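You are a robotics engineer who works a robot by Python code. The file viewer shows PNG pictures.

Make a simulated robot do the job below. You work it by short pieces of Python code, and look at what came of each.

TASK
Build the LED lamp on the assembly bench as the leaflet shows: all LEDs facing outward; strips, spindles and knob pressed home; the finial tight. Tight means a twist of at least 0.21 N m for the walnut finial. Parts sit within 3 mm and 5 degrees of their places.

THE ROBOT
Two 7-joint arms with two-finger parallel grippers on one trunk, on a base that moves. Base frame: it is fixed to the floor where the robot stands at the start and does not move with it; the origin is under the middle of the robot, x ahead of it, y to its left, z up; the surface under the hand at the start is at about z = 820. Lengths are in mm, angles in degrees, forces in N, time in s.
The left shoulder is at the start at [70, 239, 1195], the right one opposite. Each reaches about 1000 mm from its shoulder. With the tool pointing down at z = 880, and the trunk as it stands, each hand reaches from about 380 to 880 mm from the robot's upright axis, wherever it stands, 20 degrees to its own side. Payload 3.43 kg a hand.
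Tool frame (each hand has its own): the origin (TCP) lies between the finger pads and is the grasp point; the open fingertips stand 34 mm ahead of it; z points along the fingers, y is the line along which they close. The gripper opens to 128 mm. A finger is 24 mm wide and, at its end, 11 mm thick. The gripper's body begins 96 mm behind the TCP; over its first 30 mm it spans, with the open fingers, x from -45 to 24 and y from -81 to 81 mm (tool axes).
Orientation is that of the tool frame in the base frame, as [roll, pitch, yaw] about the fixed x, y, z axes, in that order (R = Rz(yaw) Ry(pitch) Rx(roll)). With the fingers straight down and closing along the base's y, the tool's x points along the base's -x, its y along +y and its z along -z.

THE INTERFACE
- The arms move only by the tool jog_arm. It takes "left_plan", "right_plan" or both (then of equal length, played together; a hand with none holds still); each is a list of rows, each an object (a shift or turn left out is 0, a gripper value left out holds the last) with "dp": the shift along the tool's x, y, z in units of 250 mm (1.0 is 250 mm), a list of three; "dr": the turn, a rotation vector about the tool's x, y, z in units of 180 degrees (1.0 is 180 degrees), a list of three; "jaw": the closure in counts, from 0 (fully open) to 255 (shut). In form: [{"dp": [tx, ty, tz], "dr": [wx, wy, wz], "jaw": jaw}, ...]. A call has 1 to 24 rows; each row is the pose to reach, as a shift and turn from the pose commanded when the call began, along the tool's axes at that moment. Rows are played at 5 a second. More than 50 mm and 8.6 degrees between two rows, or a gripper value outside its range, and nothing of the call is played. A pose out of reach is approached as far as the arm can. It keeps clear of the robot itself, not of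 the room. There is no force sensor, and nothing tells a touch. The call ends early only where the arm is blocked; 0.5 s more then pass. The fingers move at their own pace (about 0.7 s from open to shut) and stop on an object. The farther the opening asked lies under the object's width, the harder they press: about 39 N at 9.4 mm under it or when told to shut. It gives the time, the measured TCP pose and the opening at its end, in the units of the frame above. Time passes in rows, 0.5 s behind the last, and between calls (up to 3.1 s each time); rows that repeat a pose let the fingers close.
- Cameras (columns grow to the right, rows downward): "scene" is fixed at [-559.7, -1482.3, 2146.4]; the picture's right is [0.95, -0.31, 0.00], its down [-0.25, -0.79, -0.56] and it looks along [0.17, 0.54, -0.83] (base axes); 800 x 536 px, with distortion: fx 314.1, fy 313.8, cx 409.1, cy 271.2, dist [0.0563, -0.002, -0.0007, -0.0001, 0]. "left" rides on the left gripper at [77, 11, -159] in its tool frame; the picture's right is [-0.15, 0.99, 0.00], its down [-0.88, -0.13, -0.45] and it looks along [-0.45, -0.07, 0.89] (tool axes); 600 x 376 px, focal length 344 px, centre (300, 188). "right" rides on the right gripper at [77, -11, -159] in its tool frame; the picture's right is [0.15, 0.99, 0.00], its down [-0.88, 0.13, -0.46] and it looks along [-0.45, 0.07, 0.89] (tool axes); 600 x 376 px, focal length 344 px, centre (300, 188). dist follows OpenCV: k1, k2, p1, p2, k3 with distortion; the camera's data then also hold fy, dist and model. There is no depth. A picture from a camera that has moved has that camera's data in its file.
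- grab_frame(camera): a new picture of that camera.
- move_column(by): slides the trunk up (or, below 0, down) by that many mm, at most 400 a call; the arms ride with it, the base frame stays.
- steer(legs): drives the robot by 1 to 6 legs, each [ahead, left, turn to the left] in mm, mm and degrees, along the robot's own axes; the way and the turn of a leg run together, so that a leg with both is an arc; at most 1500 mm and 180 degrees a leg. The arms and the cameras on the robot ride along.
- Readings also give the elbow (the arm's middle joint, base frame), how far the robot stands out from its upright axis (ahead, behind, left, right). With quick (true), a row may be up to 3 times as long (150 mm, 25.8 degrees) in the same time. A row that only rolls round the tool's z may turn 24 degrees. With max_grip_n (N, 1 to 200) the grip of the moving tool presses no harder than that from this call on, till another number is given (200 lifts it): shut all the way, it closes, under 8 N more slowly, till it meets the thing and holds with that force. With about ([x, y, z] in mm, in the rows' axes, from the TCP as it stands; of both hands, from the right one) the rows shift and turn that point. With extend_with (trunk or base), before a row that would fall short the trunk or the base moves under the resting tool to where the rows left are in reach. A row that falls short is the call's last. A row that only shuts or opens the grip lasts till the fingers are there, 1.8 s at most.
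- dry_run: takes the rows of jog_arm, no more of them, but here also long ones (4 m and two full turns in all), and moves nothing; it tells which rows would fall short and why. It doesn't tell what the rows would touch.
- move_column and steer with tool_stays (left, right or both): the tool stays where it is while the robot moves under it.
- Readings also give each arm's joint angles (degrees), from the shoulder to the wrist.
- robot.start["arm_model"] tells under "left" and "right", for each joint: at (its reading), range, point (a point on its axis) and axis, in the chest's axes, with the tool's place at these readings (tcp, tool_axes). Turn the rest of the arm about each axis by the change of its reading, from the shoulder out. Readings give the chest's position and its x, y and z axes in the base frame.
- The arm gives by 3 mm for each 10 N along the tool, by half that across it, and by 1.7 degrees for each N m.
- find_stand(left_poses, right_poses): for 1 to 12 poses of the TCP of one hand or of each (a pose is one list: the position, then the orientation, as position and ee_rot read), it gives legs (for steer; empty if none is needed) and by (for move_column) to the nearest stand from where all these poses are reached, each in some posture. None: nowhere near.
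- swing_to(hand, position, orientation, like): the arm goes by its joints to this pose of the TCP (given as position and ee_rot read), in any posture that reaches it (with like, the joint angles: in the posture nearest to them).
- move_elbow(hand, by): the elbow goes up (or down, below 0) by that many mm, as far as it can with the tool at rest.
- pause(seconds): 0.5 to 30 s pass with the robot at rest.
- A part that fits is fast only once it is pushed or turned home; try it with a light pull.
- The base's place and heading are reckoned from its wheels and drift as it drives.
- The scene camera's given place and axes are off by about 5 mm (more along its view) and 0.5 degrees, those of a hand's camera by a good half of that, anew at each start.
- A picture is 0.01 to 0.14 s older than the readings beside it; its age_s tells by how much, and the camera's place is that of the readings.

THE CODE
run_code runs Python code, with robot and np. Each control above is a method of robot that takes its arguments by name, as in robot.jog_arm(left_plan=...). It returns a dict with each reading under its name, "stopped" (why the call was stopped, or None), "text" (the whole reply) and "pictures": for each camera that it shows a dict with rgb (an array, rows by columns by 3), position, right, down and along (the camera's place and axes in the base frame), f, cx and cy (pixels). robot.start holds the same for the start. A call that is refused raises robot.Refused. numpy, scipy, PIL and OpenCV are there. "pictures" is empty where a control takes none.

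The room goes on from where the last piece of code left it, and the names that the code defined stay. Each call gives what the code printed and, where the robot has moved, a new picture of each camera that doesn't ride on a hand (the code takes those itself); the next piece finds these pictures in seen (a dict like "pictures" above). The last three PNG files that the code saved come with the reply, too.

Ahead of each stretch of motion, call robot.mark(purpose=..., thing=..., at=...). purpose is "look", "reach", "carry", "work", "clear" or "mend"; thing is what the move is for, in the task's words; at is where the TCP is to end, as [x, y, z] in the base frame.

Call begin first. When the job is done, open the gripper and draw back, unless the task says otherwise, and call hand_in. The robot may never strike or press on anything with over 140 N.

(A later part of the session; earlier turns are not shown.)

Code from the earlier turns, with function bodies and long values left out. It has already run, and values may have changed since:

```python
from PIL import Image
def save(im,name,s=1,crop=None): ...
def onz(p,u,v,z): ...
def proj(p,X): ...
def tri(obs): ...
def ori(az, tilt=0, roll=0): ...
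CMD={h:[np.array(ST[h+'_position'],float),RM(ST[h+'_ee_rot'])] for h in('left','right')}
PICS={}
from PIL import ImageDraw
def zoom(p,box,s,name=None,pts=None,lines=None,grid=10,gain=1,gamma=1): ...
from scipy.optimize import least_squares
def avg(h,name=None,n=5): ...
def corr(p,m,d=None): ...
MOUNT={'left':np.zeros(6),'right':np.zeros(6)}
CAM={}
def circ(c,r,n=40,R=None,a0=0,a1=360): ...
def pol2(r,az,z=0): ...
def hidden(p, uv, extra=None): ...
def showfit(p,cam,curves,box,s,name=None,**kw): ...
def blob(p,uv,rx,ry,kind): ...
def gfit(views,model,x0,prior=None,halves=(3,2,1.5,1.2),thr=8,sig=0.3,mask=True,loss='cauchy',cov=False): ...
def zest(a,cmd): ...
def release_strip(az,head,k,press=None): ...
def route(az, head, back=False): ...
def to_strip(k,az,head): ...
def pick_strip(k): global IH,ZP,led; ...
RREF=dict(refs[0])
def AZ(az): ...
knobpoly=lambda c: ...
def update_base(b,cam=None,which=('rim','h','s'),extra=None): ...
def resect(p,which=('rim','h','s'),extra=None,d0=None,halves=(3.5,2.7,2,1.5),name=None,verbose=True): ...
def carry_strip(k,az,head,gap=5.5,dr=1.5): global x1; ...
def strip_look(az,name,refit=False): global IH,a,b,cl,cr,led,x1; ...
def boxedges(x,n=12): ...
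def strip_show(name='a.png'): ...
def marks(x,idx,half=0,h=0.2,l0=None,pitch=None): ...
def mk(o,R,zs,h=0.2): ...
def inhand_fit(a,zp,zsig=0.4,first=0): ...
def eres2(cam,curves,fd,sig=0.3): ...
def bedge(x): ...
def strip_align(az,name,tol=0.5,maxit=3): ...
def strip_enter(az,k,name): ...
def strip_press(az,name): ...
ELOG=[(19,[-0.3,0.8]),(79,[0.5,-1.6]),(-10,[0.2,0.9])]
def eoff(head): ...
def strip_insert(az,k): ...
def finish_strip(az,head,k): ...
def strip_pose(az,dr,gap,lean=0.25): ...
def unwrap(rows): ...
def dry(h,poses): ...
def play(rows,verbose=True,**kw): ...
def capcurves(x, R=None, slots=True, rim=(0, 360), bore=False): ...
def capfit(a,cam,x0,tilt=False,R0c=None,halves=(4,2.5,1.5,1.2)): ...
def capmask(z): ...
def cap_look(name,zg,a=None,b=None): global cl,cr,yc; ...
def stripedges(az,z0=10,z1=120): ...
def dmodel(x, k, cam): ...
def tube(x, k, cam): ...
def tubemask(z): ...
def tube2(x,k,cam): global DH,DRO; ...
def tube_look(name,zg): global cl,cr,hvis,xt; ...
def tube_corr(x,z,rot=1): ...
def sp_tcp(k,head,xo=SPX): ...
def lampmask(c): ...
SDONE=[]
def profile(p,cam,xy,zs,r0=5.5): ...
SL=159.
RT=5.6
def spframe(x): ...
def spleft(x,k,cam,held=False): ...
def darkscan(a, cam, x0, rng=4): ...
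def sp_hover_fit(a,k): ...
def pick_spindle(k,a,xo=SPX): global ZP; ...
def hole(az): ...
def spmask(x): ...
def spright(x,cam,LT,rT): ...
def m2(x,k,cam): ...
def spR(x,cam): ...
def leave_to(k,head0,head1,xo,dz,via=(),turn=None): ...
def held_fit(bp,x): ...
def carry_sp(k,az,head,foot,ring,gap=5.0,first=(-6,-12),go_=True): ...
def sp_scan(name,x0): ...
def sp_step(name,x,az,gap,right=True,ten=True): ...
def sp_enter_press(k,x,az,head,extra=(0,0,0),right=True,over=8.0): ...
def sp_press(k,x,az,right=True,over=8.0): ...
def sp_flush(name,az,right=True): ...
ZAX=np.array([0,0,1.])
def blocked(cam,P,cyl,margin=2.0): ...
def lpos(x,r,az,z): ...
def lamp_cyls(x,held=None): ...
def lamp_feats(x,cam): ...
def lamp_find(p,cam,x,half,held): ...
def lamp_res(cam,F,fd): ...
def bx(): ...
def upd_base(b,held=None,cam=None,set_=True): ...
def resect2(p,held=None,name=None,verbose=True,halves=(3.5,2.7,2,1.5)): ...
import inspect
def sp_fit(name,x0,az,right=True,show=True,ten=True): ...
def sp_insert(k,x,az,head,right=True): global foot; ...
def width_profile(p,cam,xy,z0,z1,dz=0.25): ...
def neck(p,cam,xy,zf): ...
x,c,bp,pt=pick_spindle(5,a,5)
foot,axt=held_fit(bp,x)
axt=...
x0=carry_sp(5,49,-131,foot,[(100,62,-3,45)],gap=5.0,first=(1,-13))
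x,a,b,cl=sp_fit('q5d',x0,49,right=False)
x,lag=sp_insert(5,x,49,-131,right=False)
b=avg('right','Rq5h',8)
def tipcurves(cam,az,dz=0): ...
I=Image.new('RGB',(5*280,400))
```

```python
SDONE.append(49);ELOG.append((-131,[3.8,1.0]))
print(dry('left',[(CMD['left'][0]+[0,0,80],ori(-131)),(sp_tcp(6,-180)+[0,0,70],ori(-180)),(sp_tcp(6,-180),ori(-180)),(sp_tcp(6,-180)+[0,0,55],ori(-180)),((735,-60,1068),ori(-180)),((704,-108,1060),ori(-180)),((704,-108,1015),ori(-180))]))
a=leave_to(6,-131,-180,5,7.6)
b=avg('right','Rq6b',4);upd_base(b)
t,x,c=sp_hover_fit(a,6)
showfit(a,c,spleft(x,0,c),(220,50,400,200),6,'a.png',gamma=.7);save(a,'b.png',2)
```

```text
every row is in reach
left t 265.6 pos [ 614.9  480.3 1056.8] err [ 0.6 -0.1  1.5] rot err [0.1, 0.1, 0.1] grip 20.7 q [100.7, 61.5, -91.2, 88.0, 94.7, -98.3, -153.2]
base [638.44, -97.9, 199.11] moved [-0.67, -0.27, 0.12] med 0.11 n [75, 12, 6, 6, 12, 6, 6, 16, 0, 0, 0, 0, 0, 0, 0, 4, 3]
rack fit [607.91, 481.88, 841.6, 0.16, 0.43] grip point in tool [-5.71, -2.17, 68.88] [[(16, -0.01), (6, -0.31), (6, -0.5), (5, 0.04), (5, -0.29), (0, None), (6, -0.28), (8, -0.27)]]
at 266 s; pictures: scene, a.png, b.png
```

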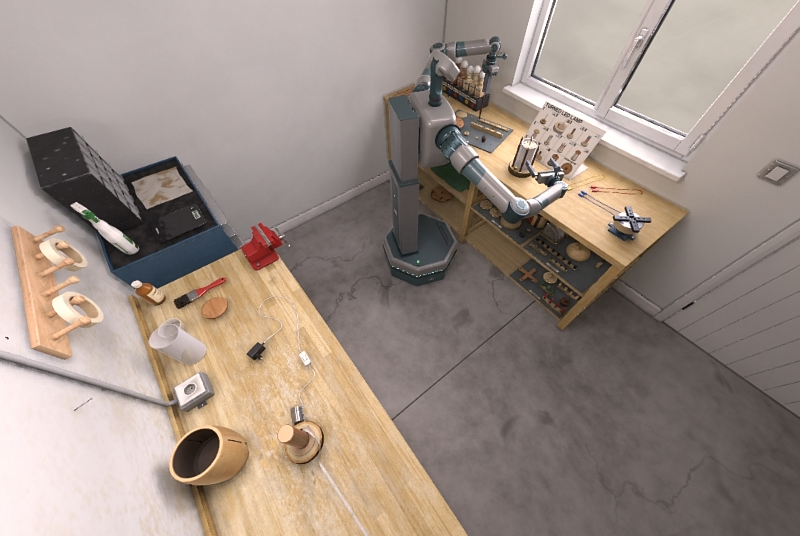

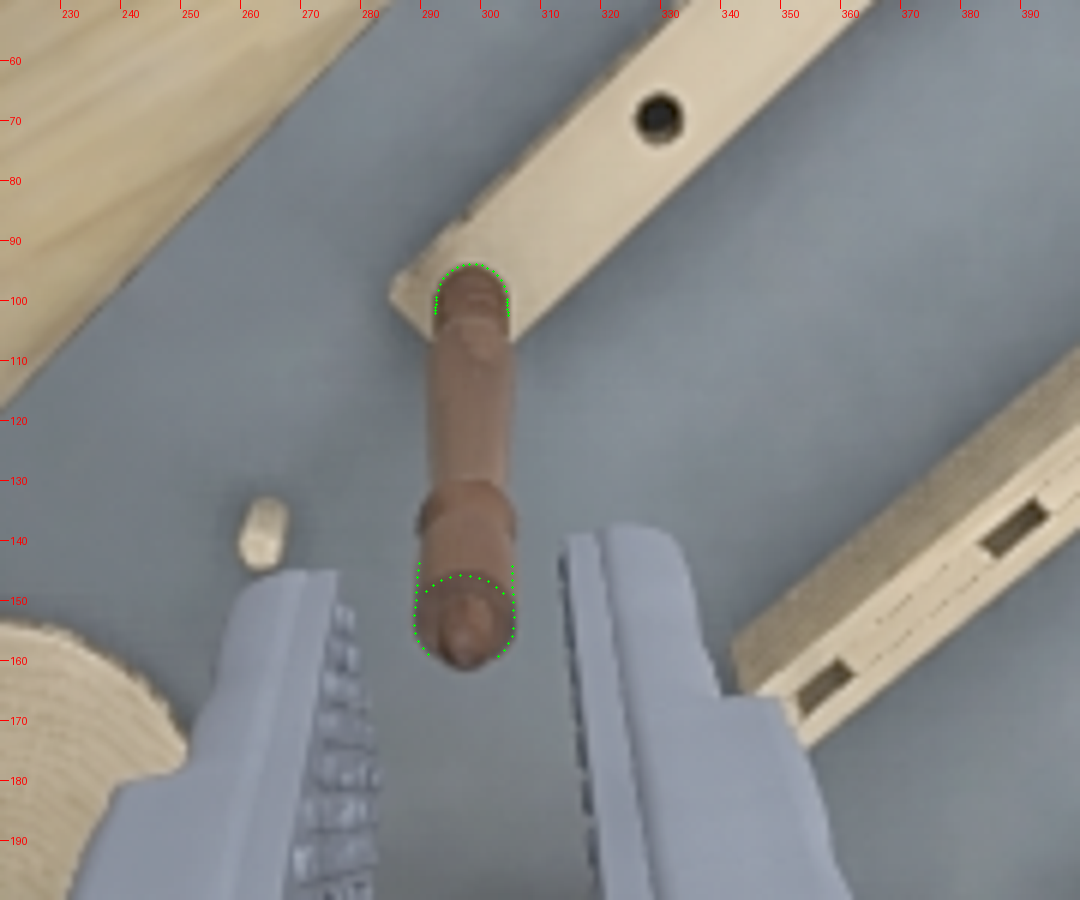

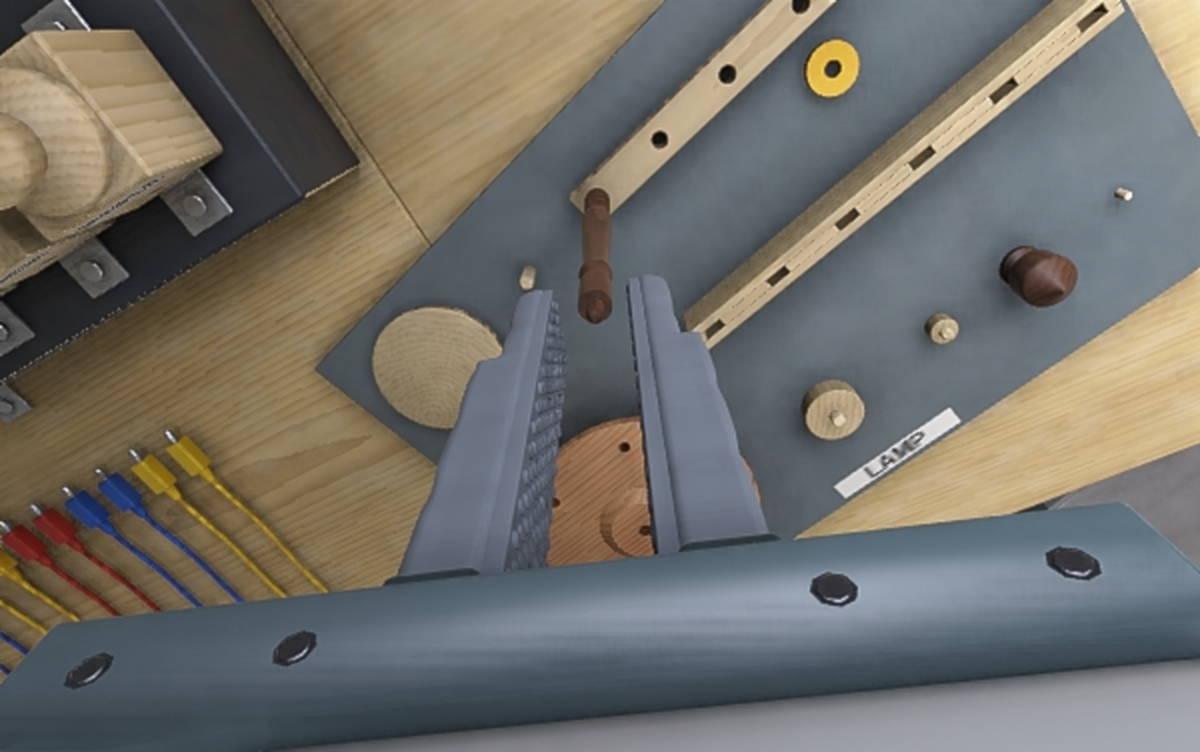

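```python
x,c,bp,pt=pick_spindle(6,a,5.5)
foot,axt=held_fit(bp,x);print(foot)
assert 9.5<bp['grip']<12 and abs(foot[0]+5.5)<3.5 and abs(foot[1]+1)<2
if np.hypot(*axt[:2])>0.012: axt=np.array([0,0,-1.])
x0=carry_sp(6,349,-180,foot,[(116,64,0,45),(102,24,0,35),(86,354,-3,22)],gap=4.5,first=(2,-13))
x,a,b,cl=sp_fit('q6d',x0,349,right=True);save(a,'a.png',2)
```

```text
rack fit [607.91, 481.88, 841.6, 0.16, 0.43] grip point in tool [-5.71, -2.17, 68.88] [[(16, -0.01), (6, -0.31), (6, -0.5), (5, 0.04), (5, -0.29), (0, None), (6, -0.28), (8, -0.27)]]
left t 267.0 pos [ 613.5  480.2 1015.3] err [-0.5 -1.5  2. ] rot err [0.0, 0.4, -0.0] grip 10.7 q [96.5, 62.2, -91.5, 89.1, 93.0, -94.4, -153.0]
held [609.95, 480.59, 841.6, 2.4, 2.79] foot in tool [-4.75, -1.22, 173.95] axis [0.0108, -0.0178, -0.9998] [[(16, 0.01), (6, -0.49), (6, -0.08), (0, None), (1, -0.02), (3, 0.27), (2, 0.94)]]
[ -4.8  -1.2 174.5]
[(581, 92, 836), (580, 92, 849), (573, 92, 871), (544, 92, 883), (501, 91, 883), (458, 91, 883), (416, 90, 883), (373, 89, 883), (331, 87, 883), (288, 86, 883), (247, 83, 883), (205, 80, 883), (165, 75, 883), (128, 67, 883), (106, 52, 883), (100, 34, 883), (95, 18, 883), (88, 6, 881), (81, 355, 876), (72, 352, 867), (62, 350, 858), (58, 349, 854)]
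left t 272.8 pos [ 699.2 -111.3 1039.4] err [-1.1 -1.7  0.2] rot err [0.1, 0.2, -0.1] grip 10.7 q [97.7, -6.5, -91.1, 51.1, 97.2, -93.2, -122.3]
base [638.39, -96.69, 199.04] moved [-0.05, 1.21, -0.08] med 0.14 n [67, 12, 6, 6, 12, 6, 6, 0, 0, 0, 0, 0, 0, 0, 0, 4, 3]
resect left [3.0, -0.53, -0.03, 0.0, -0.02, -0.01] n [59, 0, 0, 0, 12, 6, 6, 0, 12, 6, 6, 0, 0, 0, 0, 0, 0] med 0.1
[698.24, -108.75, 866.22, 0.69, -0.48] [[(14, -0.17), (6, -0.36), (6, -0.18)], [(8, -0.09), (8, 0.07), (4, -0.0), (4, 0.16), (2, 0.11), (3, 0.09), (3, 0.0)], [0.09, 0.11, 0.25, 0.3, 0.3]]
tool [ 704.  -110.5 1041.4] foot in tool [-5.02, -1.19, 175.25] tip-hole [-0.51, -0.35, 4.04] zest 1040.0 seen-cmd [ 3.7 -0.9  2.3]
at 273 s; pictures: scene, c.png, a.png
```

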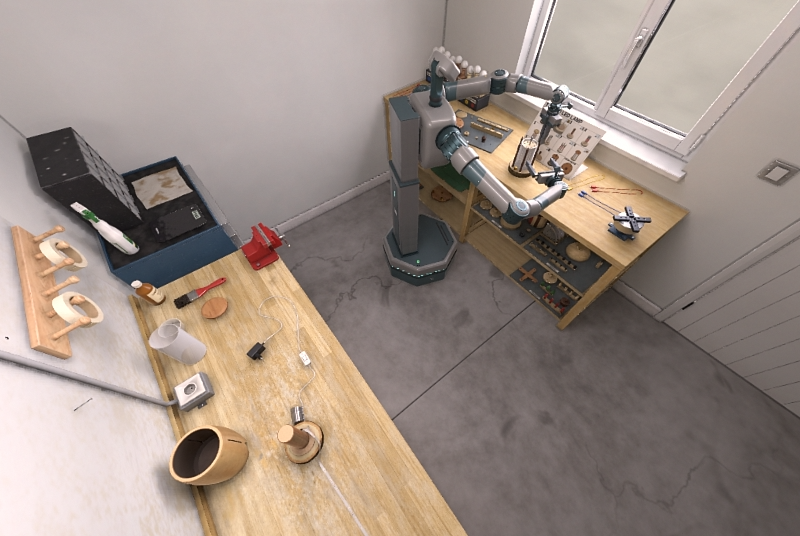

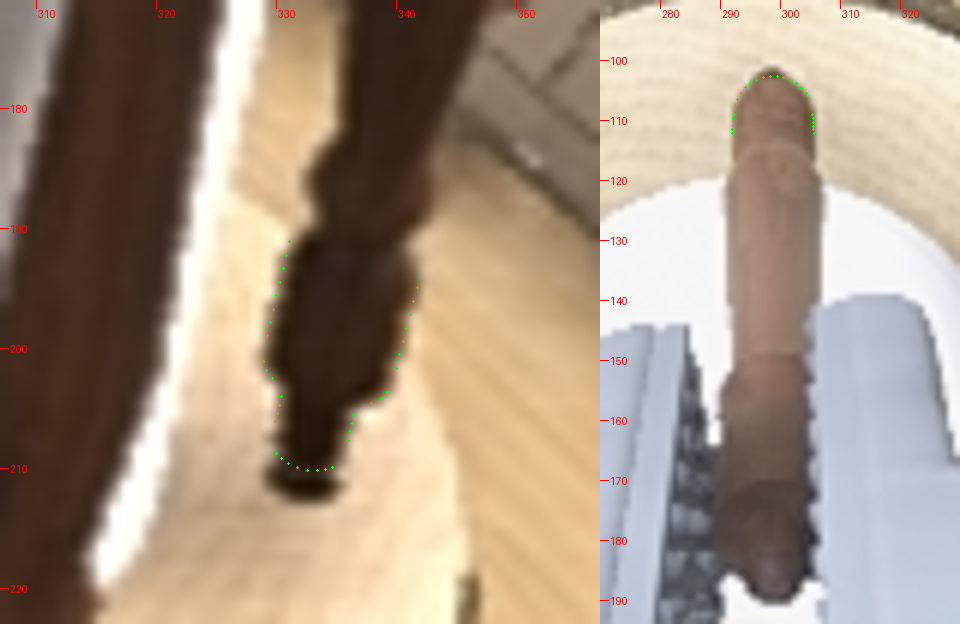

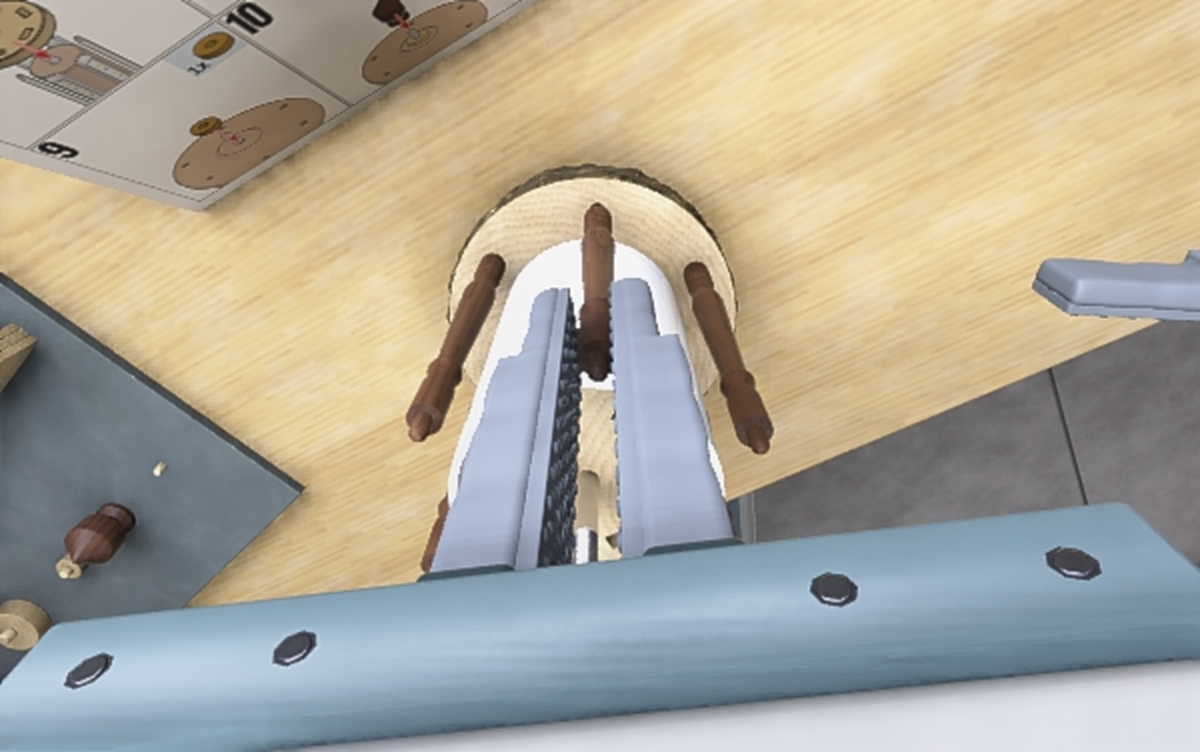

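```python
foot=np.array([-5.0,-1.2,175.0])
x,lag=sp_insert(6,x,349,-180,right=True)
if lag: sp_flush('q6g',349)
save(PICS['Rq6g'] if lag else PICS['Rq6f'],'b.png',2)
```

```text
move [0.51, 0.35, -2.24]
left t 273.3 pos [ 700.8 -109.4 1036.6] err [ 0.  -0.2 -0.3] rot err [0.1, 0.4, -0.0] grip 10.7 q [97.5, -6.5, -91.1, 50.9, 97.0, -93.2, -122.6]
base [638.52, -96.63, 199.03] moved [0.12, 0.06, -0.01] med 0.14 n [68, 12, 6, 6, 12, 6, 6, 0, 0, 0, 0, 0, 0, 0, 0, 4, 3]
resect left [2.57, -0.79, 1.77, -0.02, -0.01, -0.04] n [58, 0, 0, 0, 12, 6, 6, 0, 12, 6, 6, 0, 0, 0, 0, 0, 0] med 0.09
[698.8, -108.08, 864.2, 0.72, -0.28] [[(16, -0.18), (6, -0.34), (6, -0.21)], [(8, -0.16), (8, 0.17), (3, 0.25), (3, 0.04)], [0.1, 0.13, 0.31, 0.3, 0.3]]
tool [ 704.7 -109.6 1039.3] foot in tool [-5.1, -1.17, 175.08] tip-hole [-0.07, 0.26, 2.02] zest 1037.0 seen-cmd [ 3.9 -0.4  2.3]
left t 274.3 pos [ 701.2 -110.6 1031.1] err [ 0.3 -1.1  0.2] rot err [0.1, 0.3, -0.0] grip 10.7 q [97.0, -6.3, -91.3, 51.5, 96.6, -92.7, -122.2]
base [638.45, -96.74, 199.02] moved [-0.06, -0.11, -0.01] med 0.13 n [68, 12, 6, 6, 12, 6, 6, 0, 0, 0, 0, 0, 0, 0, 0, 4, 3]
resect left [3.16, -1.34, 1.49, -0.01, -0.01, 0.01] n [58, 0, 0, 0, 12, 6, 4, 0, 12, 6, 6, 0, 0, 0, 0, 0, 0] med 0.11
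[698.55, -108.42, 857.46, 0.38, -0.33] [[(16, -0.13), (6, -0.3), (6, -0.24)], [(8, -0.03), (8, 0.09), (3, 0.27), (3, -0.04)], [0.08, 0.12, 0.28, 0.3, 0.3]]
tool [ 704.2 -109.9 1032.6] foot in tool [-5.18, -1.14, 175.17] tip-hole [-0.23, 0.05, -4.72] zest 1031.1 seen-cmd [ 3.3 -0.5  1.7]
depth 4.72 seen-cmd 1.69
left t 275.4 pos [ 701.1 -110.1 1025.1] err [ 0.2 -0.6  7.5] rot err [0.2, 0.2, -0.0] grip 10.7 q [96.4, -6.6, -91.3, 50.7, 96.1, -92.5, -122.5]
base [639.15, -97.7, 198.87] moved [0.7, -0.96, -0.14] med 0.15 n [68, 12, 6, 6, 12, 6, 6, 0, 0, 0, 0, 0, 0, 0, 0, 4, 3]
resect left [3.97, -0.96, 1.2, -0.02, -0.0, -0.06] n [58, 0, 0, 0, 12, 6, 1, 0, 12, 6, 6, 0, 0, 0, 0, 0, 0] med 0.09
[699.37, -109.5, 852.13, 0.25, -0.54] [[(16, -0.14), (6, -0.47), (6, -0.21)], [(8, -0.12), (8, 0.17), (3, 0.35), (3, 0.05)], [0.09, 0.11, 0.29, 0.31, 0.3]]
tool [ 704.8 -110.8 1027.5] foot in tool [-5.09, -0.64, 175.37] tip-hole [-0.07, 0.1, -10.04] zest 1023.0 seen-cmd [ 3.9 -1.3  9.8]
seen-cmd 9.84 force about 25
foot-hole [-0.02, 0.05, 0.09] [[(16, -0.16), (8, -0.5), (8, -0.22)], [(16, 0.04), (8, -0.12), (8, 0.19)], [0.09, 0.11, 0.15]]
right only, xy on the hole [-0.18, 0.02, 0.22]
at 275 s; pictures: scene, c.png, b.png
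```

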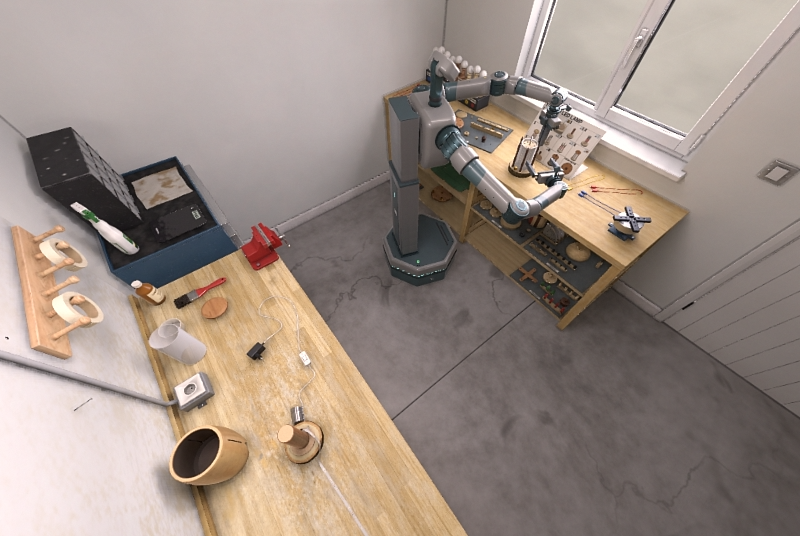

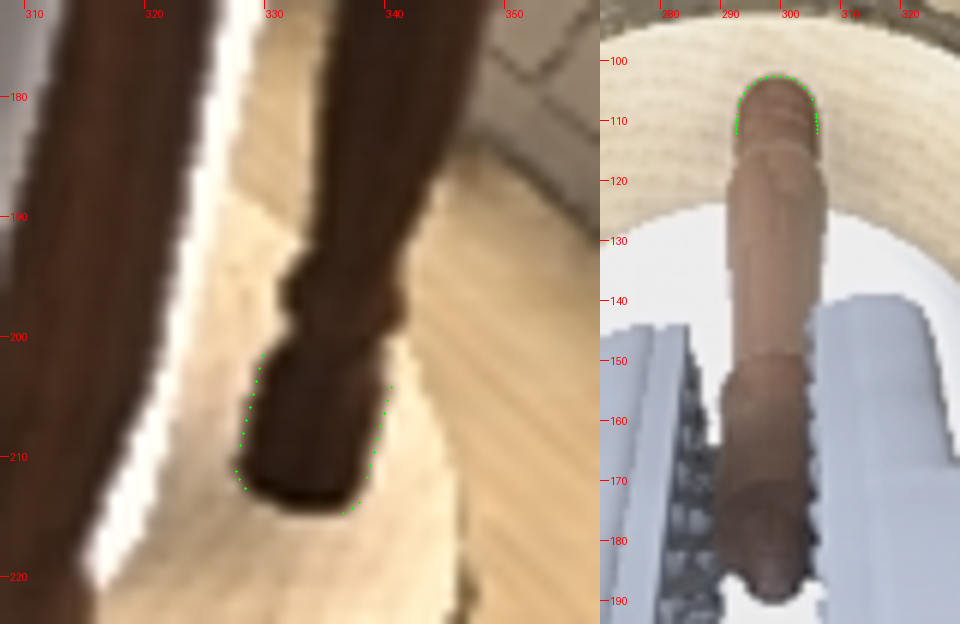

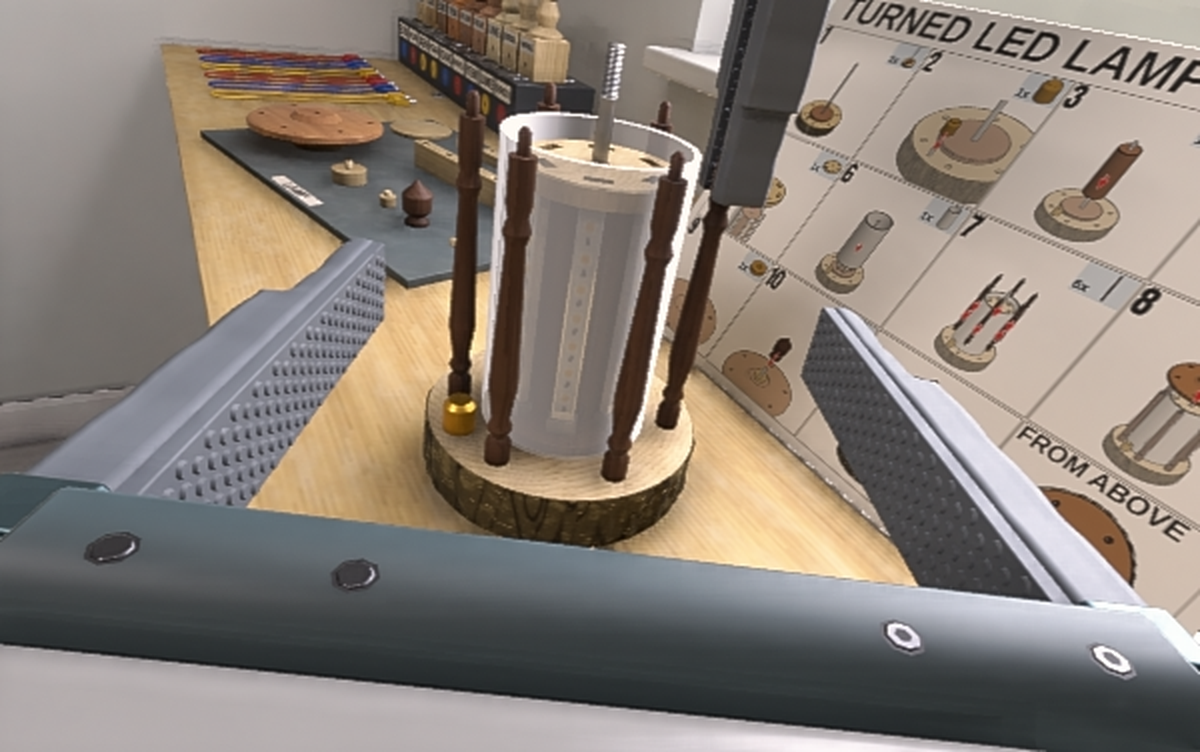

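```python
SDONE.append(349);ELOG.append((-180,[3.6,-0.6]))
D0=np.array([403,481,860.])
good=[]
for n,p in PICS.items():
    if 'hand' not in p: continue
    c=corr(p,MOUNT[p['hand']]);v=D0-c['position']
    if v@c['along']<50: continue
    P=circ(D0,85,24)[0];uv=proj(c,P);ins=(uv[:,0]>0)&(uv[:,0]<600)&(uv[:,1]>0)&(uv[:,1]<376)&~hidden(p,uv)
    if ins.sum()>=9 and p['hand']=='left': good.append(n);print(n,ins.sum(),np.linalg.norm(v).round(0),c['position'].round(0),proj(c,D0[None])[0].round(0))
def sheet(names,P0,rad,W=400,cols=4,fn='a.png',curves=None,cams=None,gamma=1):
    I=Image.new('RGB',(W*cols,W*int(np.ceil(len(names)/cols))))
    for i,n in enumerate(names):
        p=PICS[n];c=cams[n] if cams and n in cams else (RREF if p['hand']=='right' and n[:2] in('Rq','Rt','Rw','Rf') else corr(p,MOUNT[p['hand']]));uv=proj(c,P0[None])[0];r=int(rad*344/((P0-c['position'])@c['along']));s=max(1,int(np.ceil(W/(2*r))))
        box=(int(uv[0])-r,int(uv[1])-r,int(uv[0])+r,int(uv[1])+r)
        Z=showfit(p,c,curves(n,c),box,s,gamma=gamma) if curves else zoom(p,box,s,gamma=gamma)
        Z=Z.resize((W,W),Image.LANCZOS);ImageDraw.Draw(Z).text((W-60,W-14),n,fill=(255,255,0));I.paste(Z,(W*(i%cols),W*(i//cols)))
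    I.save(fn)
sheet(good[:12],D0,110)
b=avg('right','Rq6h',10);zoom(b,(115,40,205,90),14,'b.png')
```

```text
L1 18 469.0 [ 362.  488. 1327.] [300.  50.]
L0 18 469.0 [ 362.  487. 1327.] [300.  50.]
Lc1 11 354.0 [ 517.  584. 1179.] [111.  -3.]
Lc2 9 294.0 [ 513.  580. 1114.] [71. -5.]
Lc3 9 295.0 [ 513.  579. 1115.] [70. -7.]
Ls5a 12 342.0 [ 481.  351. 1166.] [494.  -5.]
Ls5c 9 307.0 [ 484.  350. 1125.] [526.  -9.]
Ls6a 12 325.0 [ 454.  388. 1167.] [434.   6.]
Ls6c 12 286.0 [ 455.  386. 1125.] [457.   5.]
Ld1 13 365.0 [ 442.  613. 1198.] [141.   3.]
Ld2 12 312.0 [ 443.  613. 1140.] [108.   2.]
Lq2b 11 521.0 [ 705.  250. 1216.] [575. 197.]
Lq5b 16 464.0 [ 700.  497. 1216.] [153. 228.]
Lq5c 14 432.0 [ 699.  498. 1174.] [142. 248.]
at 275 s; pictures: a.png, b.png
```

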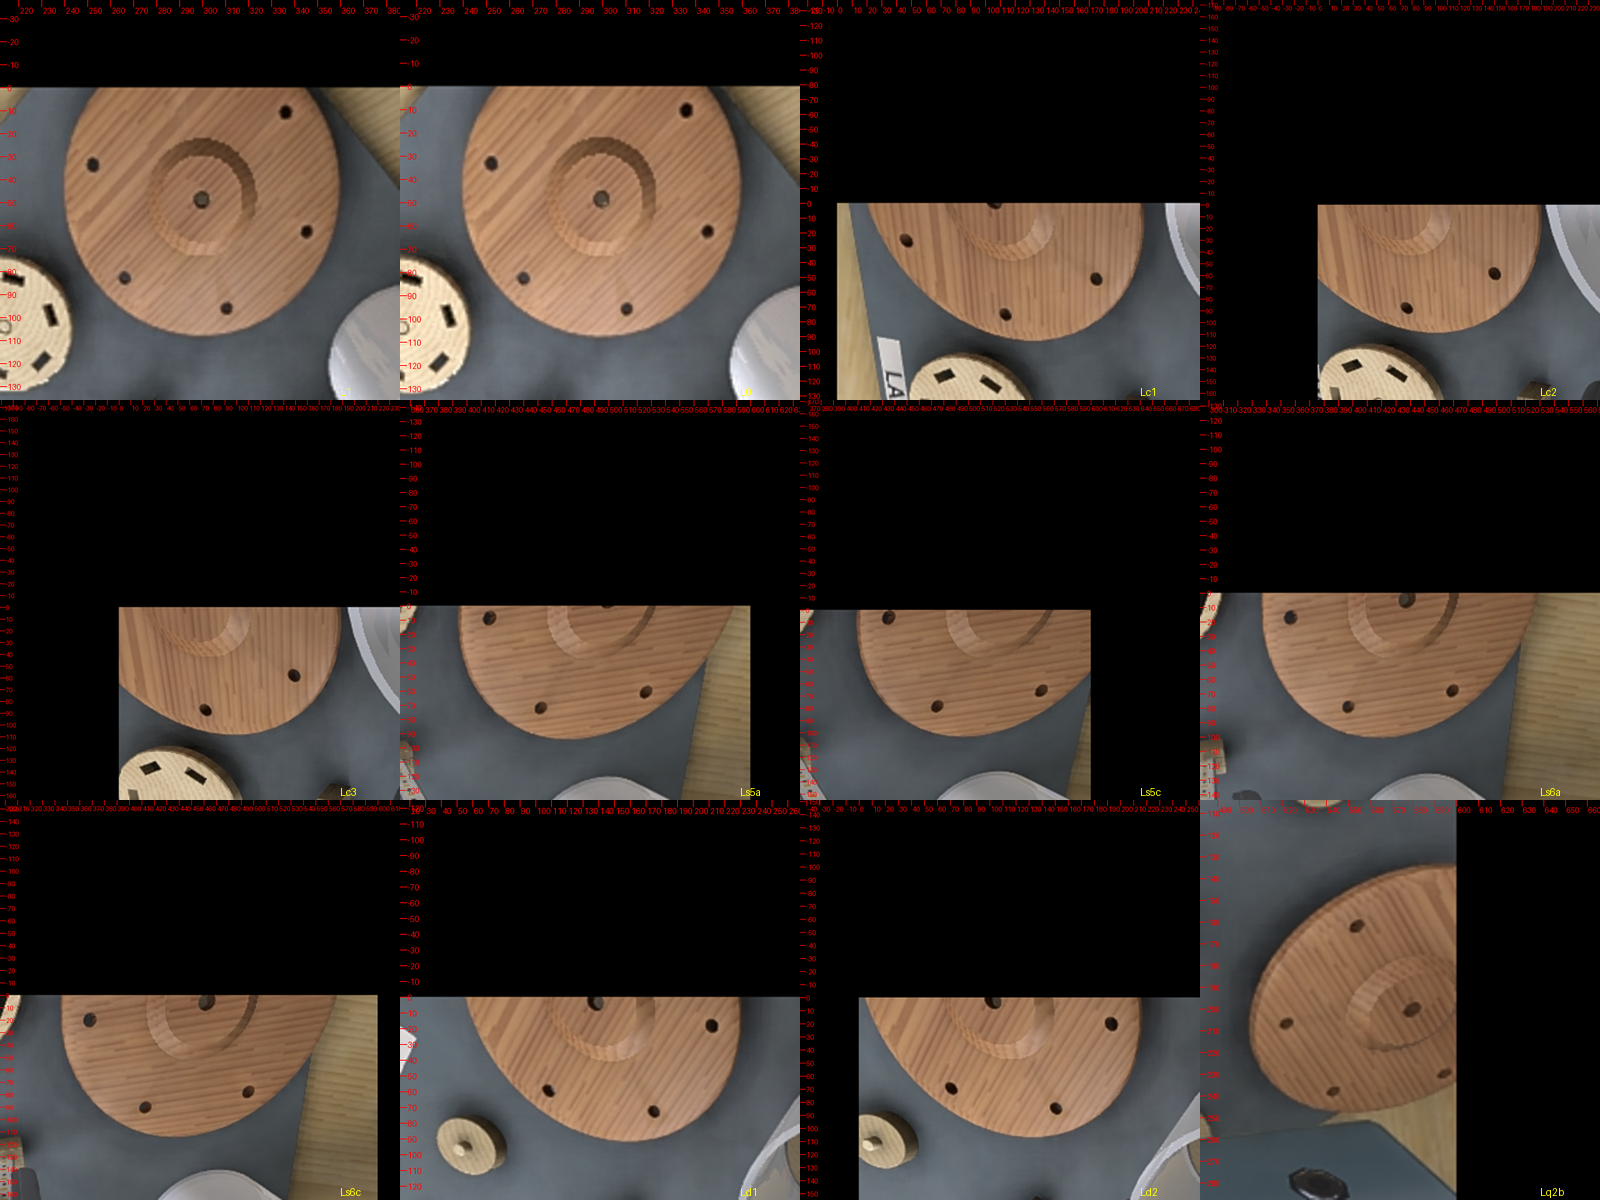

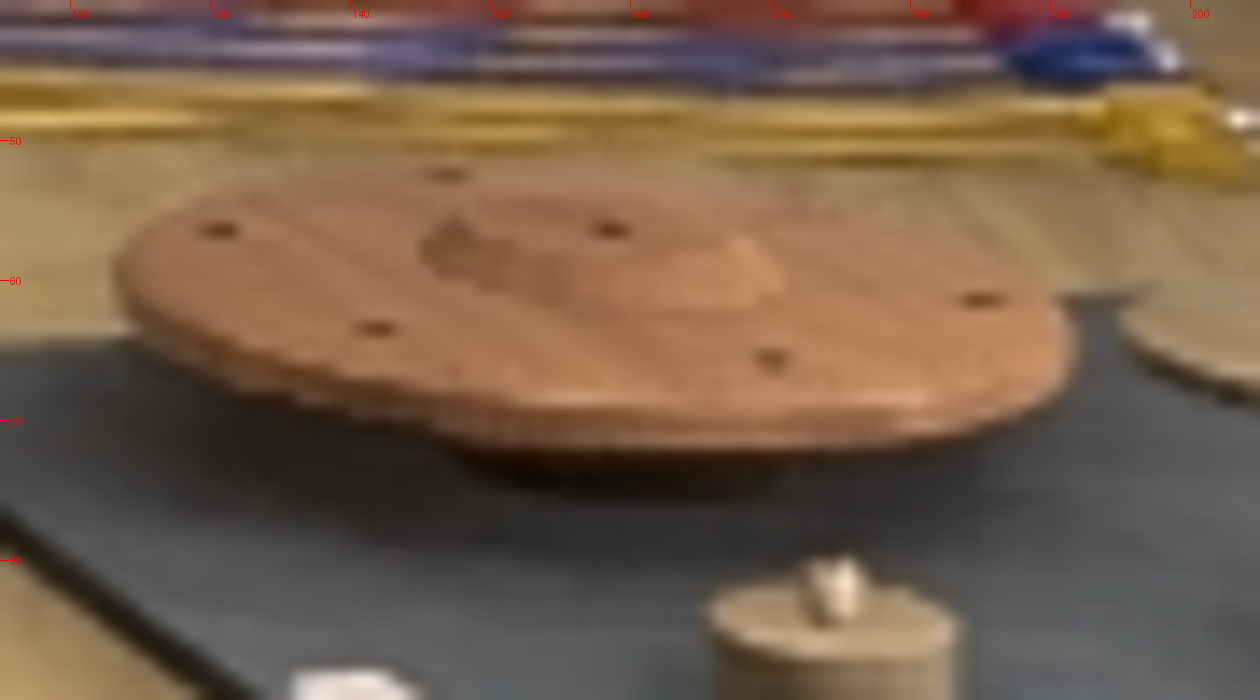

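```python
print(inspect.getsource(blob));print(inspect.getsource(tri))
obs={'L0':[(335,10),(344.5,62),(309.5,95.5),(264.5,82.5),(250,33.5)],'L1':[(335,11),(344.5,62),(309.5,95.5),(265,82.5),(250.5,33.5)]}
c=corr(PICS['L0'],MOUNT['left'])
for z in(858,862,866):
    P=np.array([onz(c,uv,z) for uv in obs['L0']]);s=least_squares(lambda x:np.linalg.norm(P[:,:2]-x[:2],axis=1)-x[2],[403,481,61]);print(z,s.x,np.degrees(np.arctan2(P[:,1]-s.x[1],P[:,0]-s.x[0]))%60)
I=Image.new('RGB',(1500,1000))
I.paste(zoom(PICS['L0'],(268,15,332,80),11),(0,0));I.paste(zoom(PICS['Ls6c'],(405,0,515,60),7),(720,0));I.paste(zoom(PICS['Lq5c'],(95,210,190,290),7),(720,430));I.save('a.png')
```

```text
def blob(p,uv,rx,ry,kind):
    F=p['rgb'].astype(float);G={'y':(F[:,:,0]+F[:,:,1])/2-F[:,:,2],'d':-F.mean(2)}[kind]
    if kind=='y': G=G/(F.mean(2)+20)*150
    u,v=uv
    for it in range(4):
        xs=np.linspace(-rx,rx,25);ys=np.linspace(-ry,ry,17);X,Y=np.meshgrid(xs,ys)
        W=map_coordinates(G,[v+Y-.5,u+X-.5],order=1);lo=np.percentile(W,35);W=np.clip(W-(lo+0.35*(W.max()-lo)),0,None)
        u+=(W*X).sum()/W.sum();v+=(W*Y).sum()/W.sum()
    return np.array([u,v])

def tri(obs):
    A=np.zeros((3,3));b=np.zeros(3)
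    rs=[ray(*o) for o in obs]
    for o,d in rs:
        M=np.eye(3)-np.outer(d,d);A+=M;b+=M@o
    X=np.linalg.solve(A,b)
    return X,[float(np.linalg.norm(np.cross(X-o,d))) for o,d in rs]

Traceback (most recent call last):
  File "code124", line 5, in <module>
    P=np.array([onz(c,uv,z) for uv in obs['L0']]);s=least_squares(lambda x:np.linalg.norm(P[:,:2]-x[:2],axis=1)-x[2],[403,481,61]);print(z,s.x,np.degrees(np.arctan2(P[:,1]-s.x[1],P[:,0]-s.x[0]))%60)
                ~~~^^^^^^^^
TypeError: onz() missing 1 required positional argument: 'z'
at 275 s; pictures: none, as the robot has not moved
```

```python
c=corr(PICS['L0'],MOUNT['left'])
for z in(858,862,866):
    P=np.array([onz(c,*uv,z) for uv in obs['L0']]);s=least_squares(lambda x:np.linalg.norm(P[:,:2]-x[:2],axis=1)-x[2],[403,481,61]);print(z,s.x,np.degrees(np.arctan2(P[:,1]-s.x[1],P[:,0]-s.x[0]))%60)
I=Image.new('RGB',(1500,1000))
I.paste(zoom(PICS['L0'],(268,15,332,80),11),(0,0));I.paste(zoom(PICS['Ls6c'],(405,0,515,60),7),(720,0));I.paste(zoom(PICS['Lq5c'],(95,210,190,290),7),(720,430));I.save('a.png')
```

```text
858 [400.6 479.4  61.9] [4.9 5.5 5.8 5.4 6.2]
862 [400.2 479.5  61.3] [4.9 5.5 5.8 5.4 6.2]
866 [399.9 479.6  60.8] [4.9 5.5 5.8 5.4 6.2]
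at 275 s; pictures: a.png
```

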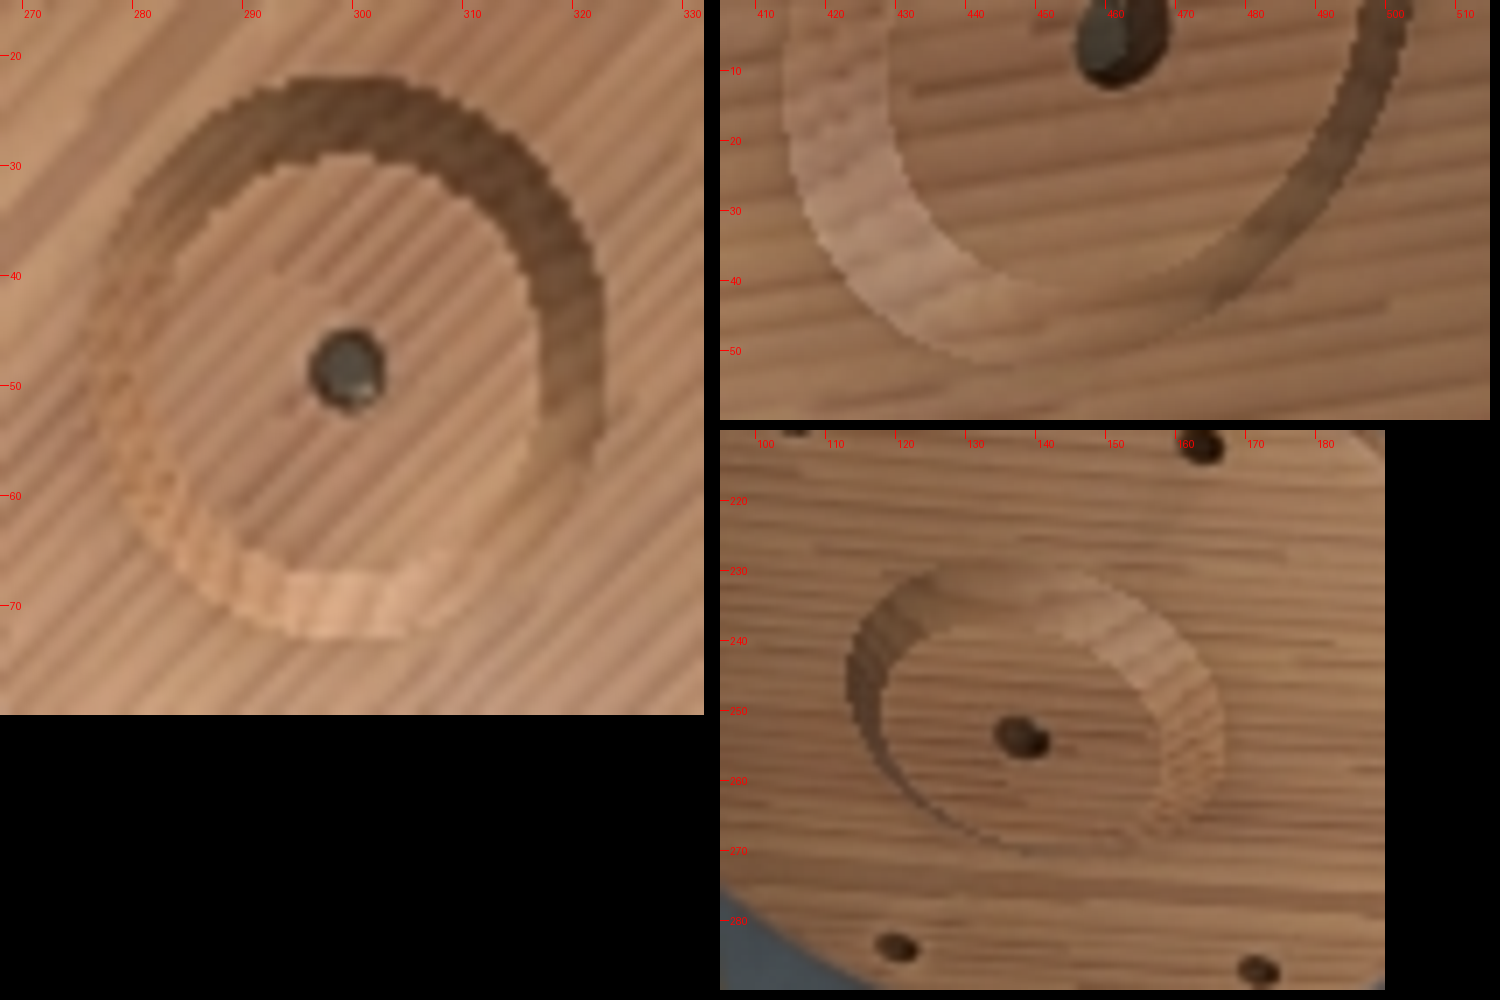

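```python
DN=['L0','Ls6c','Ld2','Lq5c','Lc1','Lq2b']
DC=[corr(PICS[n],MOUNT['left']) for n in DN]
def C3(c,r,n,pol):
    P,N=circ(np.array(c,float),r,n);return (P,N,np.cross(ZAX,N),pol)
# x: cx,cy,ztop,yaw,rh,rb,rt,hb,rc,Rmax,dzmax, then per-view dx,dy
def dmodel(x,k,cam,parts='hbcr'):
    c=np.array([x[0]+x[11+2*k],x[1]+x[12+2*k],x[2]]);o=[]
    if 'h' in parts: o+=[C3(c+pol2(61.43,x[3]+60*i,0),x[4],12,1) for i in range(6)]
    if 'b' in parts: o+=[C3(c,x[5],48,0),C3(c+[0,0,x[7]],x[6],48,0)]
    if 'c' in parts: o+=[C3(c+[0,0,x[7]],x[8],16,1)]
    if 'r' in parts: o+=[C3(c-[0,0,x[10]],x[9],90,1)+((-1,0,1),)]
    return o
x0=np.r_[400.3,479.5,861.5,5.6,3.1,28.8,21.5,7,4.3,76,4,np.zeros(2*len(DN))]
V=[(PICS[n],c) for n,c in zip(DN,DC)]
pr=lambda x:np.r_[x[11:]/1.5,(x[4:11]-x0[4:11])*.1]
x1,info=gfit(V,lambda x,k,cam:dmodel(x,k,cam,'hcr'),x0,prior=pr,halves=(4,3,2,1.5),thr=8)
x1,info=gfit(V,dmodel,x1,prior=pr,halves=(2.5,2,1.5,1.2),thr=7,cov=True)
print(x1.round(2).tolist());print(info[-1])
for i in info[:-1]: print(i)
XD=x1
sheet(DN,D0,95,W=500,cols=3,curves=lambda n,c:dmodel(x1,DN.index(n),c))
```

```text
[401.94, 481.06, 858.83, 5.23, 3.54, 30.13, 22.16, 6.73, 4.41, 76.76, 4.47, -0.5, 0.25, 0.92, 1.29, 0.56, -1.34, -4.09, -0.23, 0.6, -1.59, -1.27, 1.86]
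[0.96, 1.06, 0.19, 0.03, 0.02, 0.05, 0.04, 0.09, 0.04, 0.06, 0.12, 0.96, 1.06, 0.96, 1.06, 0.96, 1.07, 0.98, 1.06, 0.96, 1.06, 0.97, 1.07]
[(12, 0.05), (12, 0.17), (12, 0.2), (0, None), (12, 0.08), (12, 0.02), (41, -0.1), (43, -0.02), (15, -0.08), (65, 0.19)]
[(12, -0.08), (12, -0.08), (0, None), (0, None), (0, None), (12, -0.17), (21, -0.22), (20, 0.03), (9, -0.03), (41, -0.01)]
[(12, -0.01), (12, -0.05), (0, None), (0, None), (0, None), (12, 0.07), (18, -0.03), (17, -0.01), (8, 0.01), (44, -0.06)]
[(12, 0.08), (12, 0.07), (12, 0.01), (12, 0.14), (12, -0.02), (0, None), (37, 0.09), (37, 0.02), (16, 0.06), (21, -0.02)]
[(12, -0.03), (0, None), (0, None), (0, None), (12, 0.03), (12, 0.02), (14, 0.05), (15, -0.04), (3, 0.1), (43, -0.09)]
[(12, -0.05), (12, 0.09), (10, 0.05), (0, None), (0, None), (12, -0.07), (27, 0.31), (28, -0.16), (16, 0.03), (18, 0.08)]
at 275 s; pictures: a.png
```

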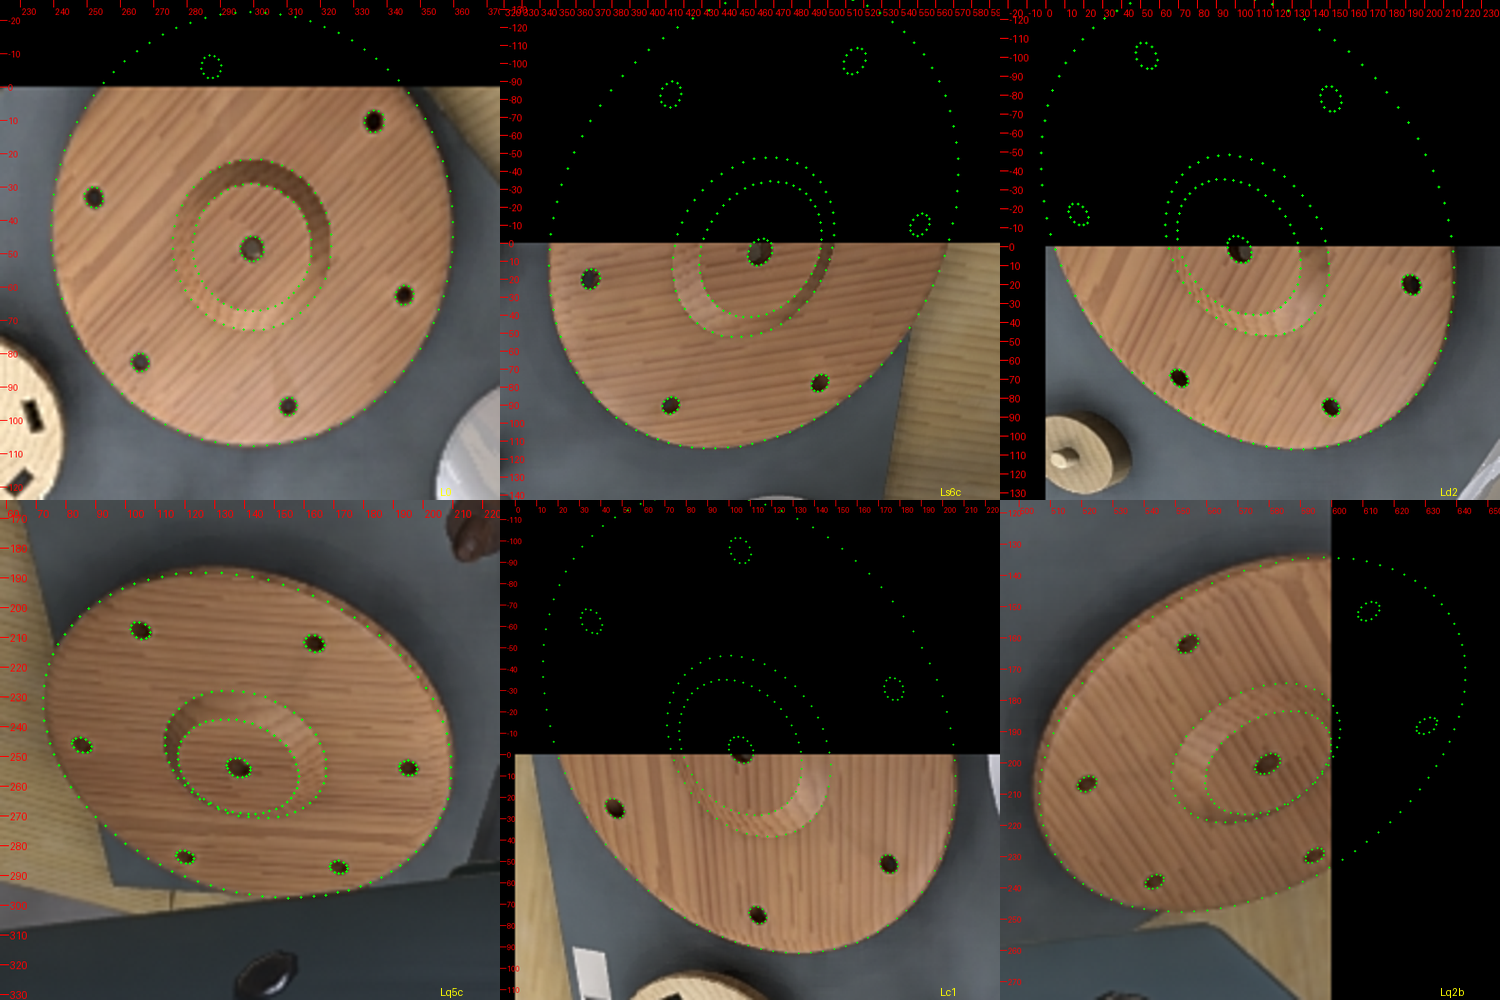

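```python
save(PICS['Lq5c'],'a.png',2)
c=corr(PICS['Lq6b'],MOUNT['left']);print('edge',[onz(c,*uv,824).round(0) for uv in((524,252),(599,220))],'mat',[onz(c,*uv,827.5).round(0) for uv in((400,268),(599,142),(158,185))])
c=CAM['Lq4d'];print('edge',[onz(c,*uv,824).round(0) for uv in((102,0),(213,283))])
c=CAM['Lq5d'];print('edge',[onz(c,*uv,824).round(0) for uv in((0,183),(222,247))])
b=PICS['Rq6h'];Dc=np.array([402,481,0.])
cv=[C3(Dc+[0,0,859.5],75,60,0),C3(Dc+[0,0,849],75,60,0),C3(Dc+[0,0,827.5],27,30,0)]+[C3(Dc+pol2(61.4,5.3+60*i,859.5),1,3,0) for i in range(6)]
showfit(b,RREF,cv,(115,40,205,90),14,'b.png',gamma=.7)
print([n for n in PICS if n[0]=='R'][:14],[n for n in PICS if n[0] not in 'RL'])
```

```text
edge [array([344., 198., 824.]), array([384., 106., 824.])] mat [array([344., 374., 828.]), array([502., 136., 828.]), array([526., 675., 828.])]
edge [array([415.,  24., 824.]), array([ 543., -312.,  824.])]
edge [array([366., 162., 824.]), array([461., -98., 824.])]
['R1', 'R0', 'Rb1', 'Rb2', 'Rb3', 'Rb4', 'Rb5', 'Rk6', 'Rk7', 'Rk9', 'Rc1', 'Rc4', 'Rc5', 'Rc6'] ['leaf1', 's1', 's2']
at 275 s; pictures: a.png, b.png
```

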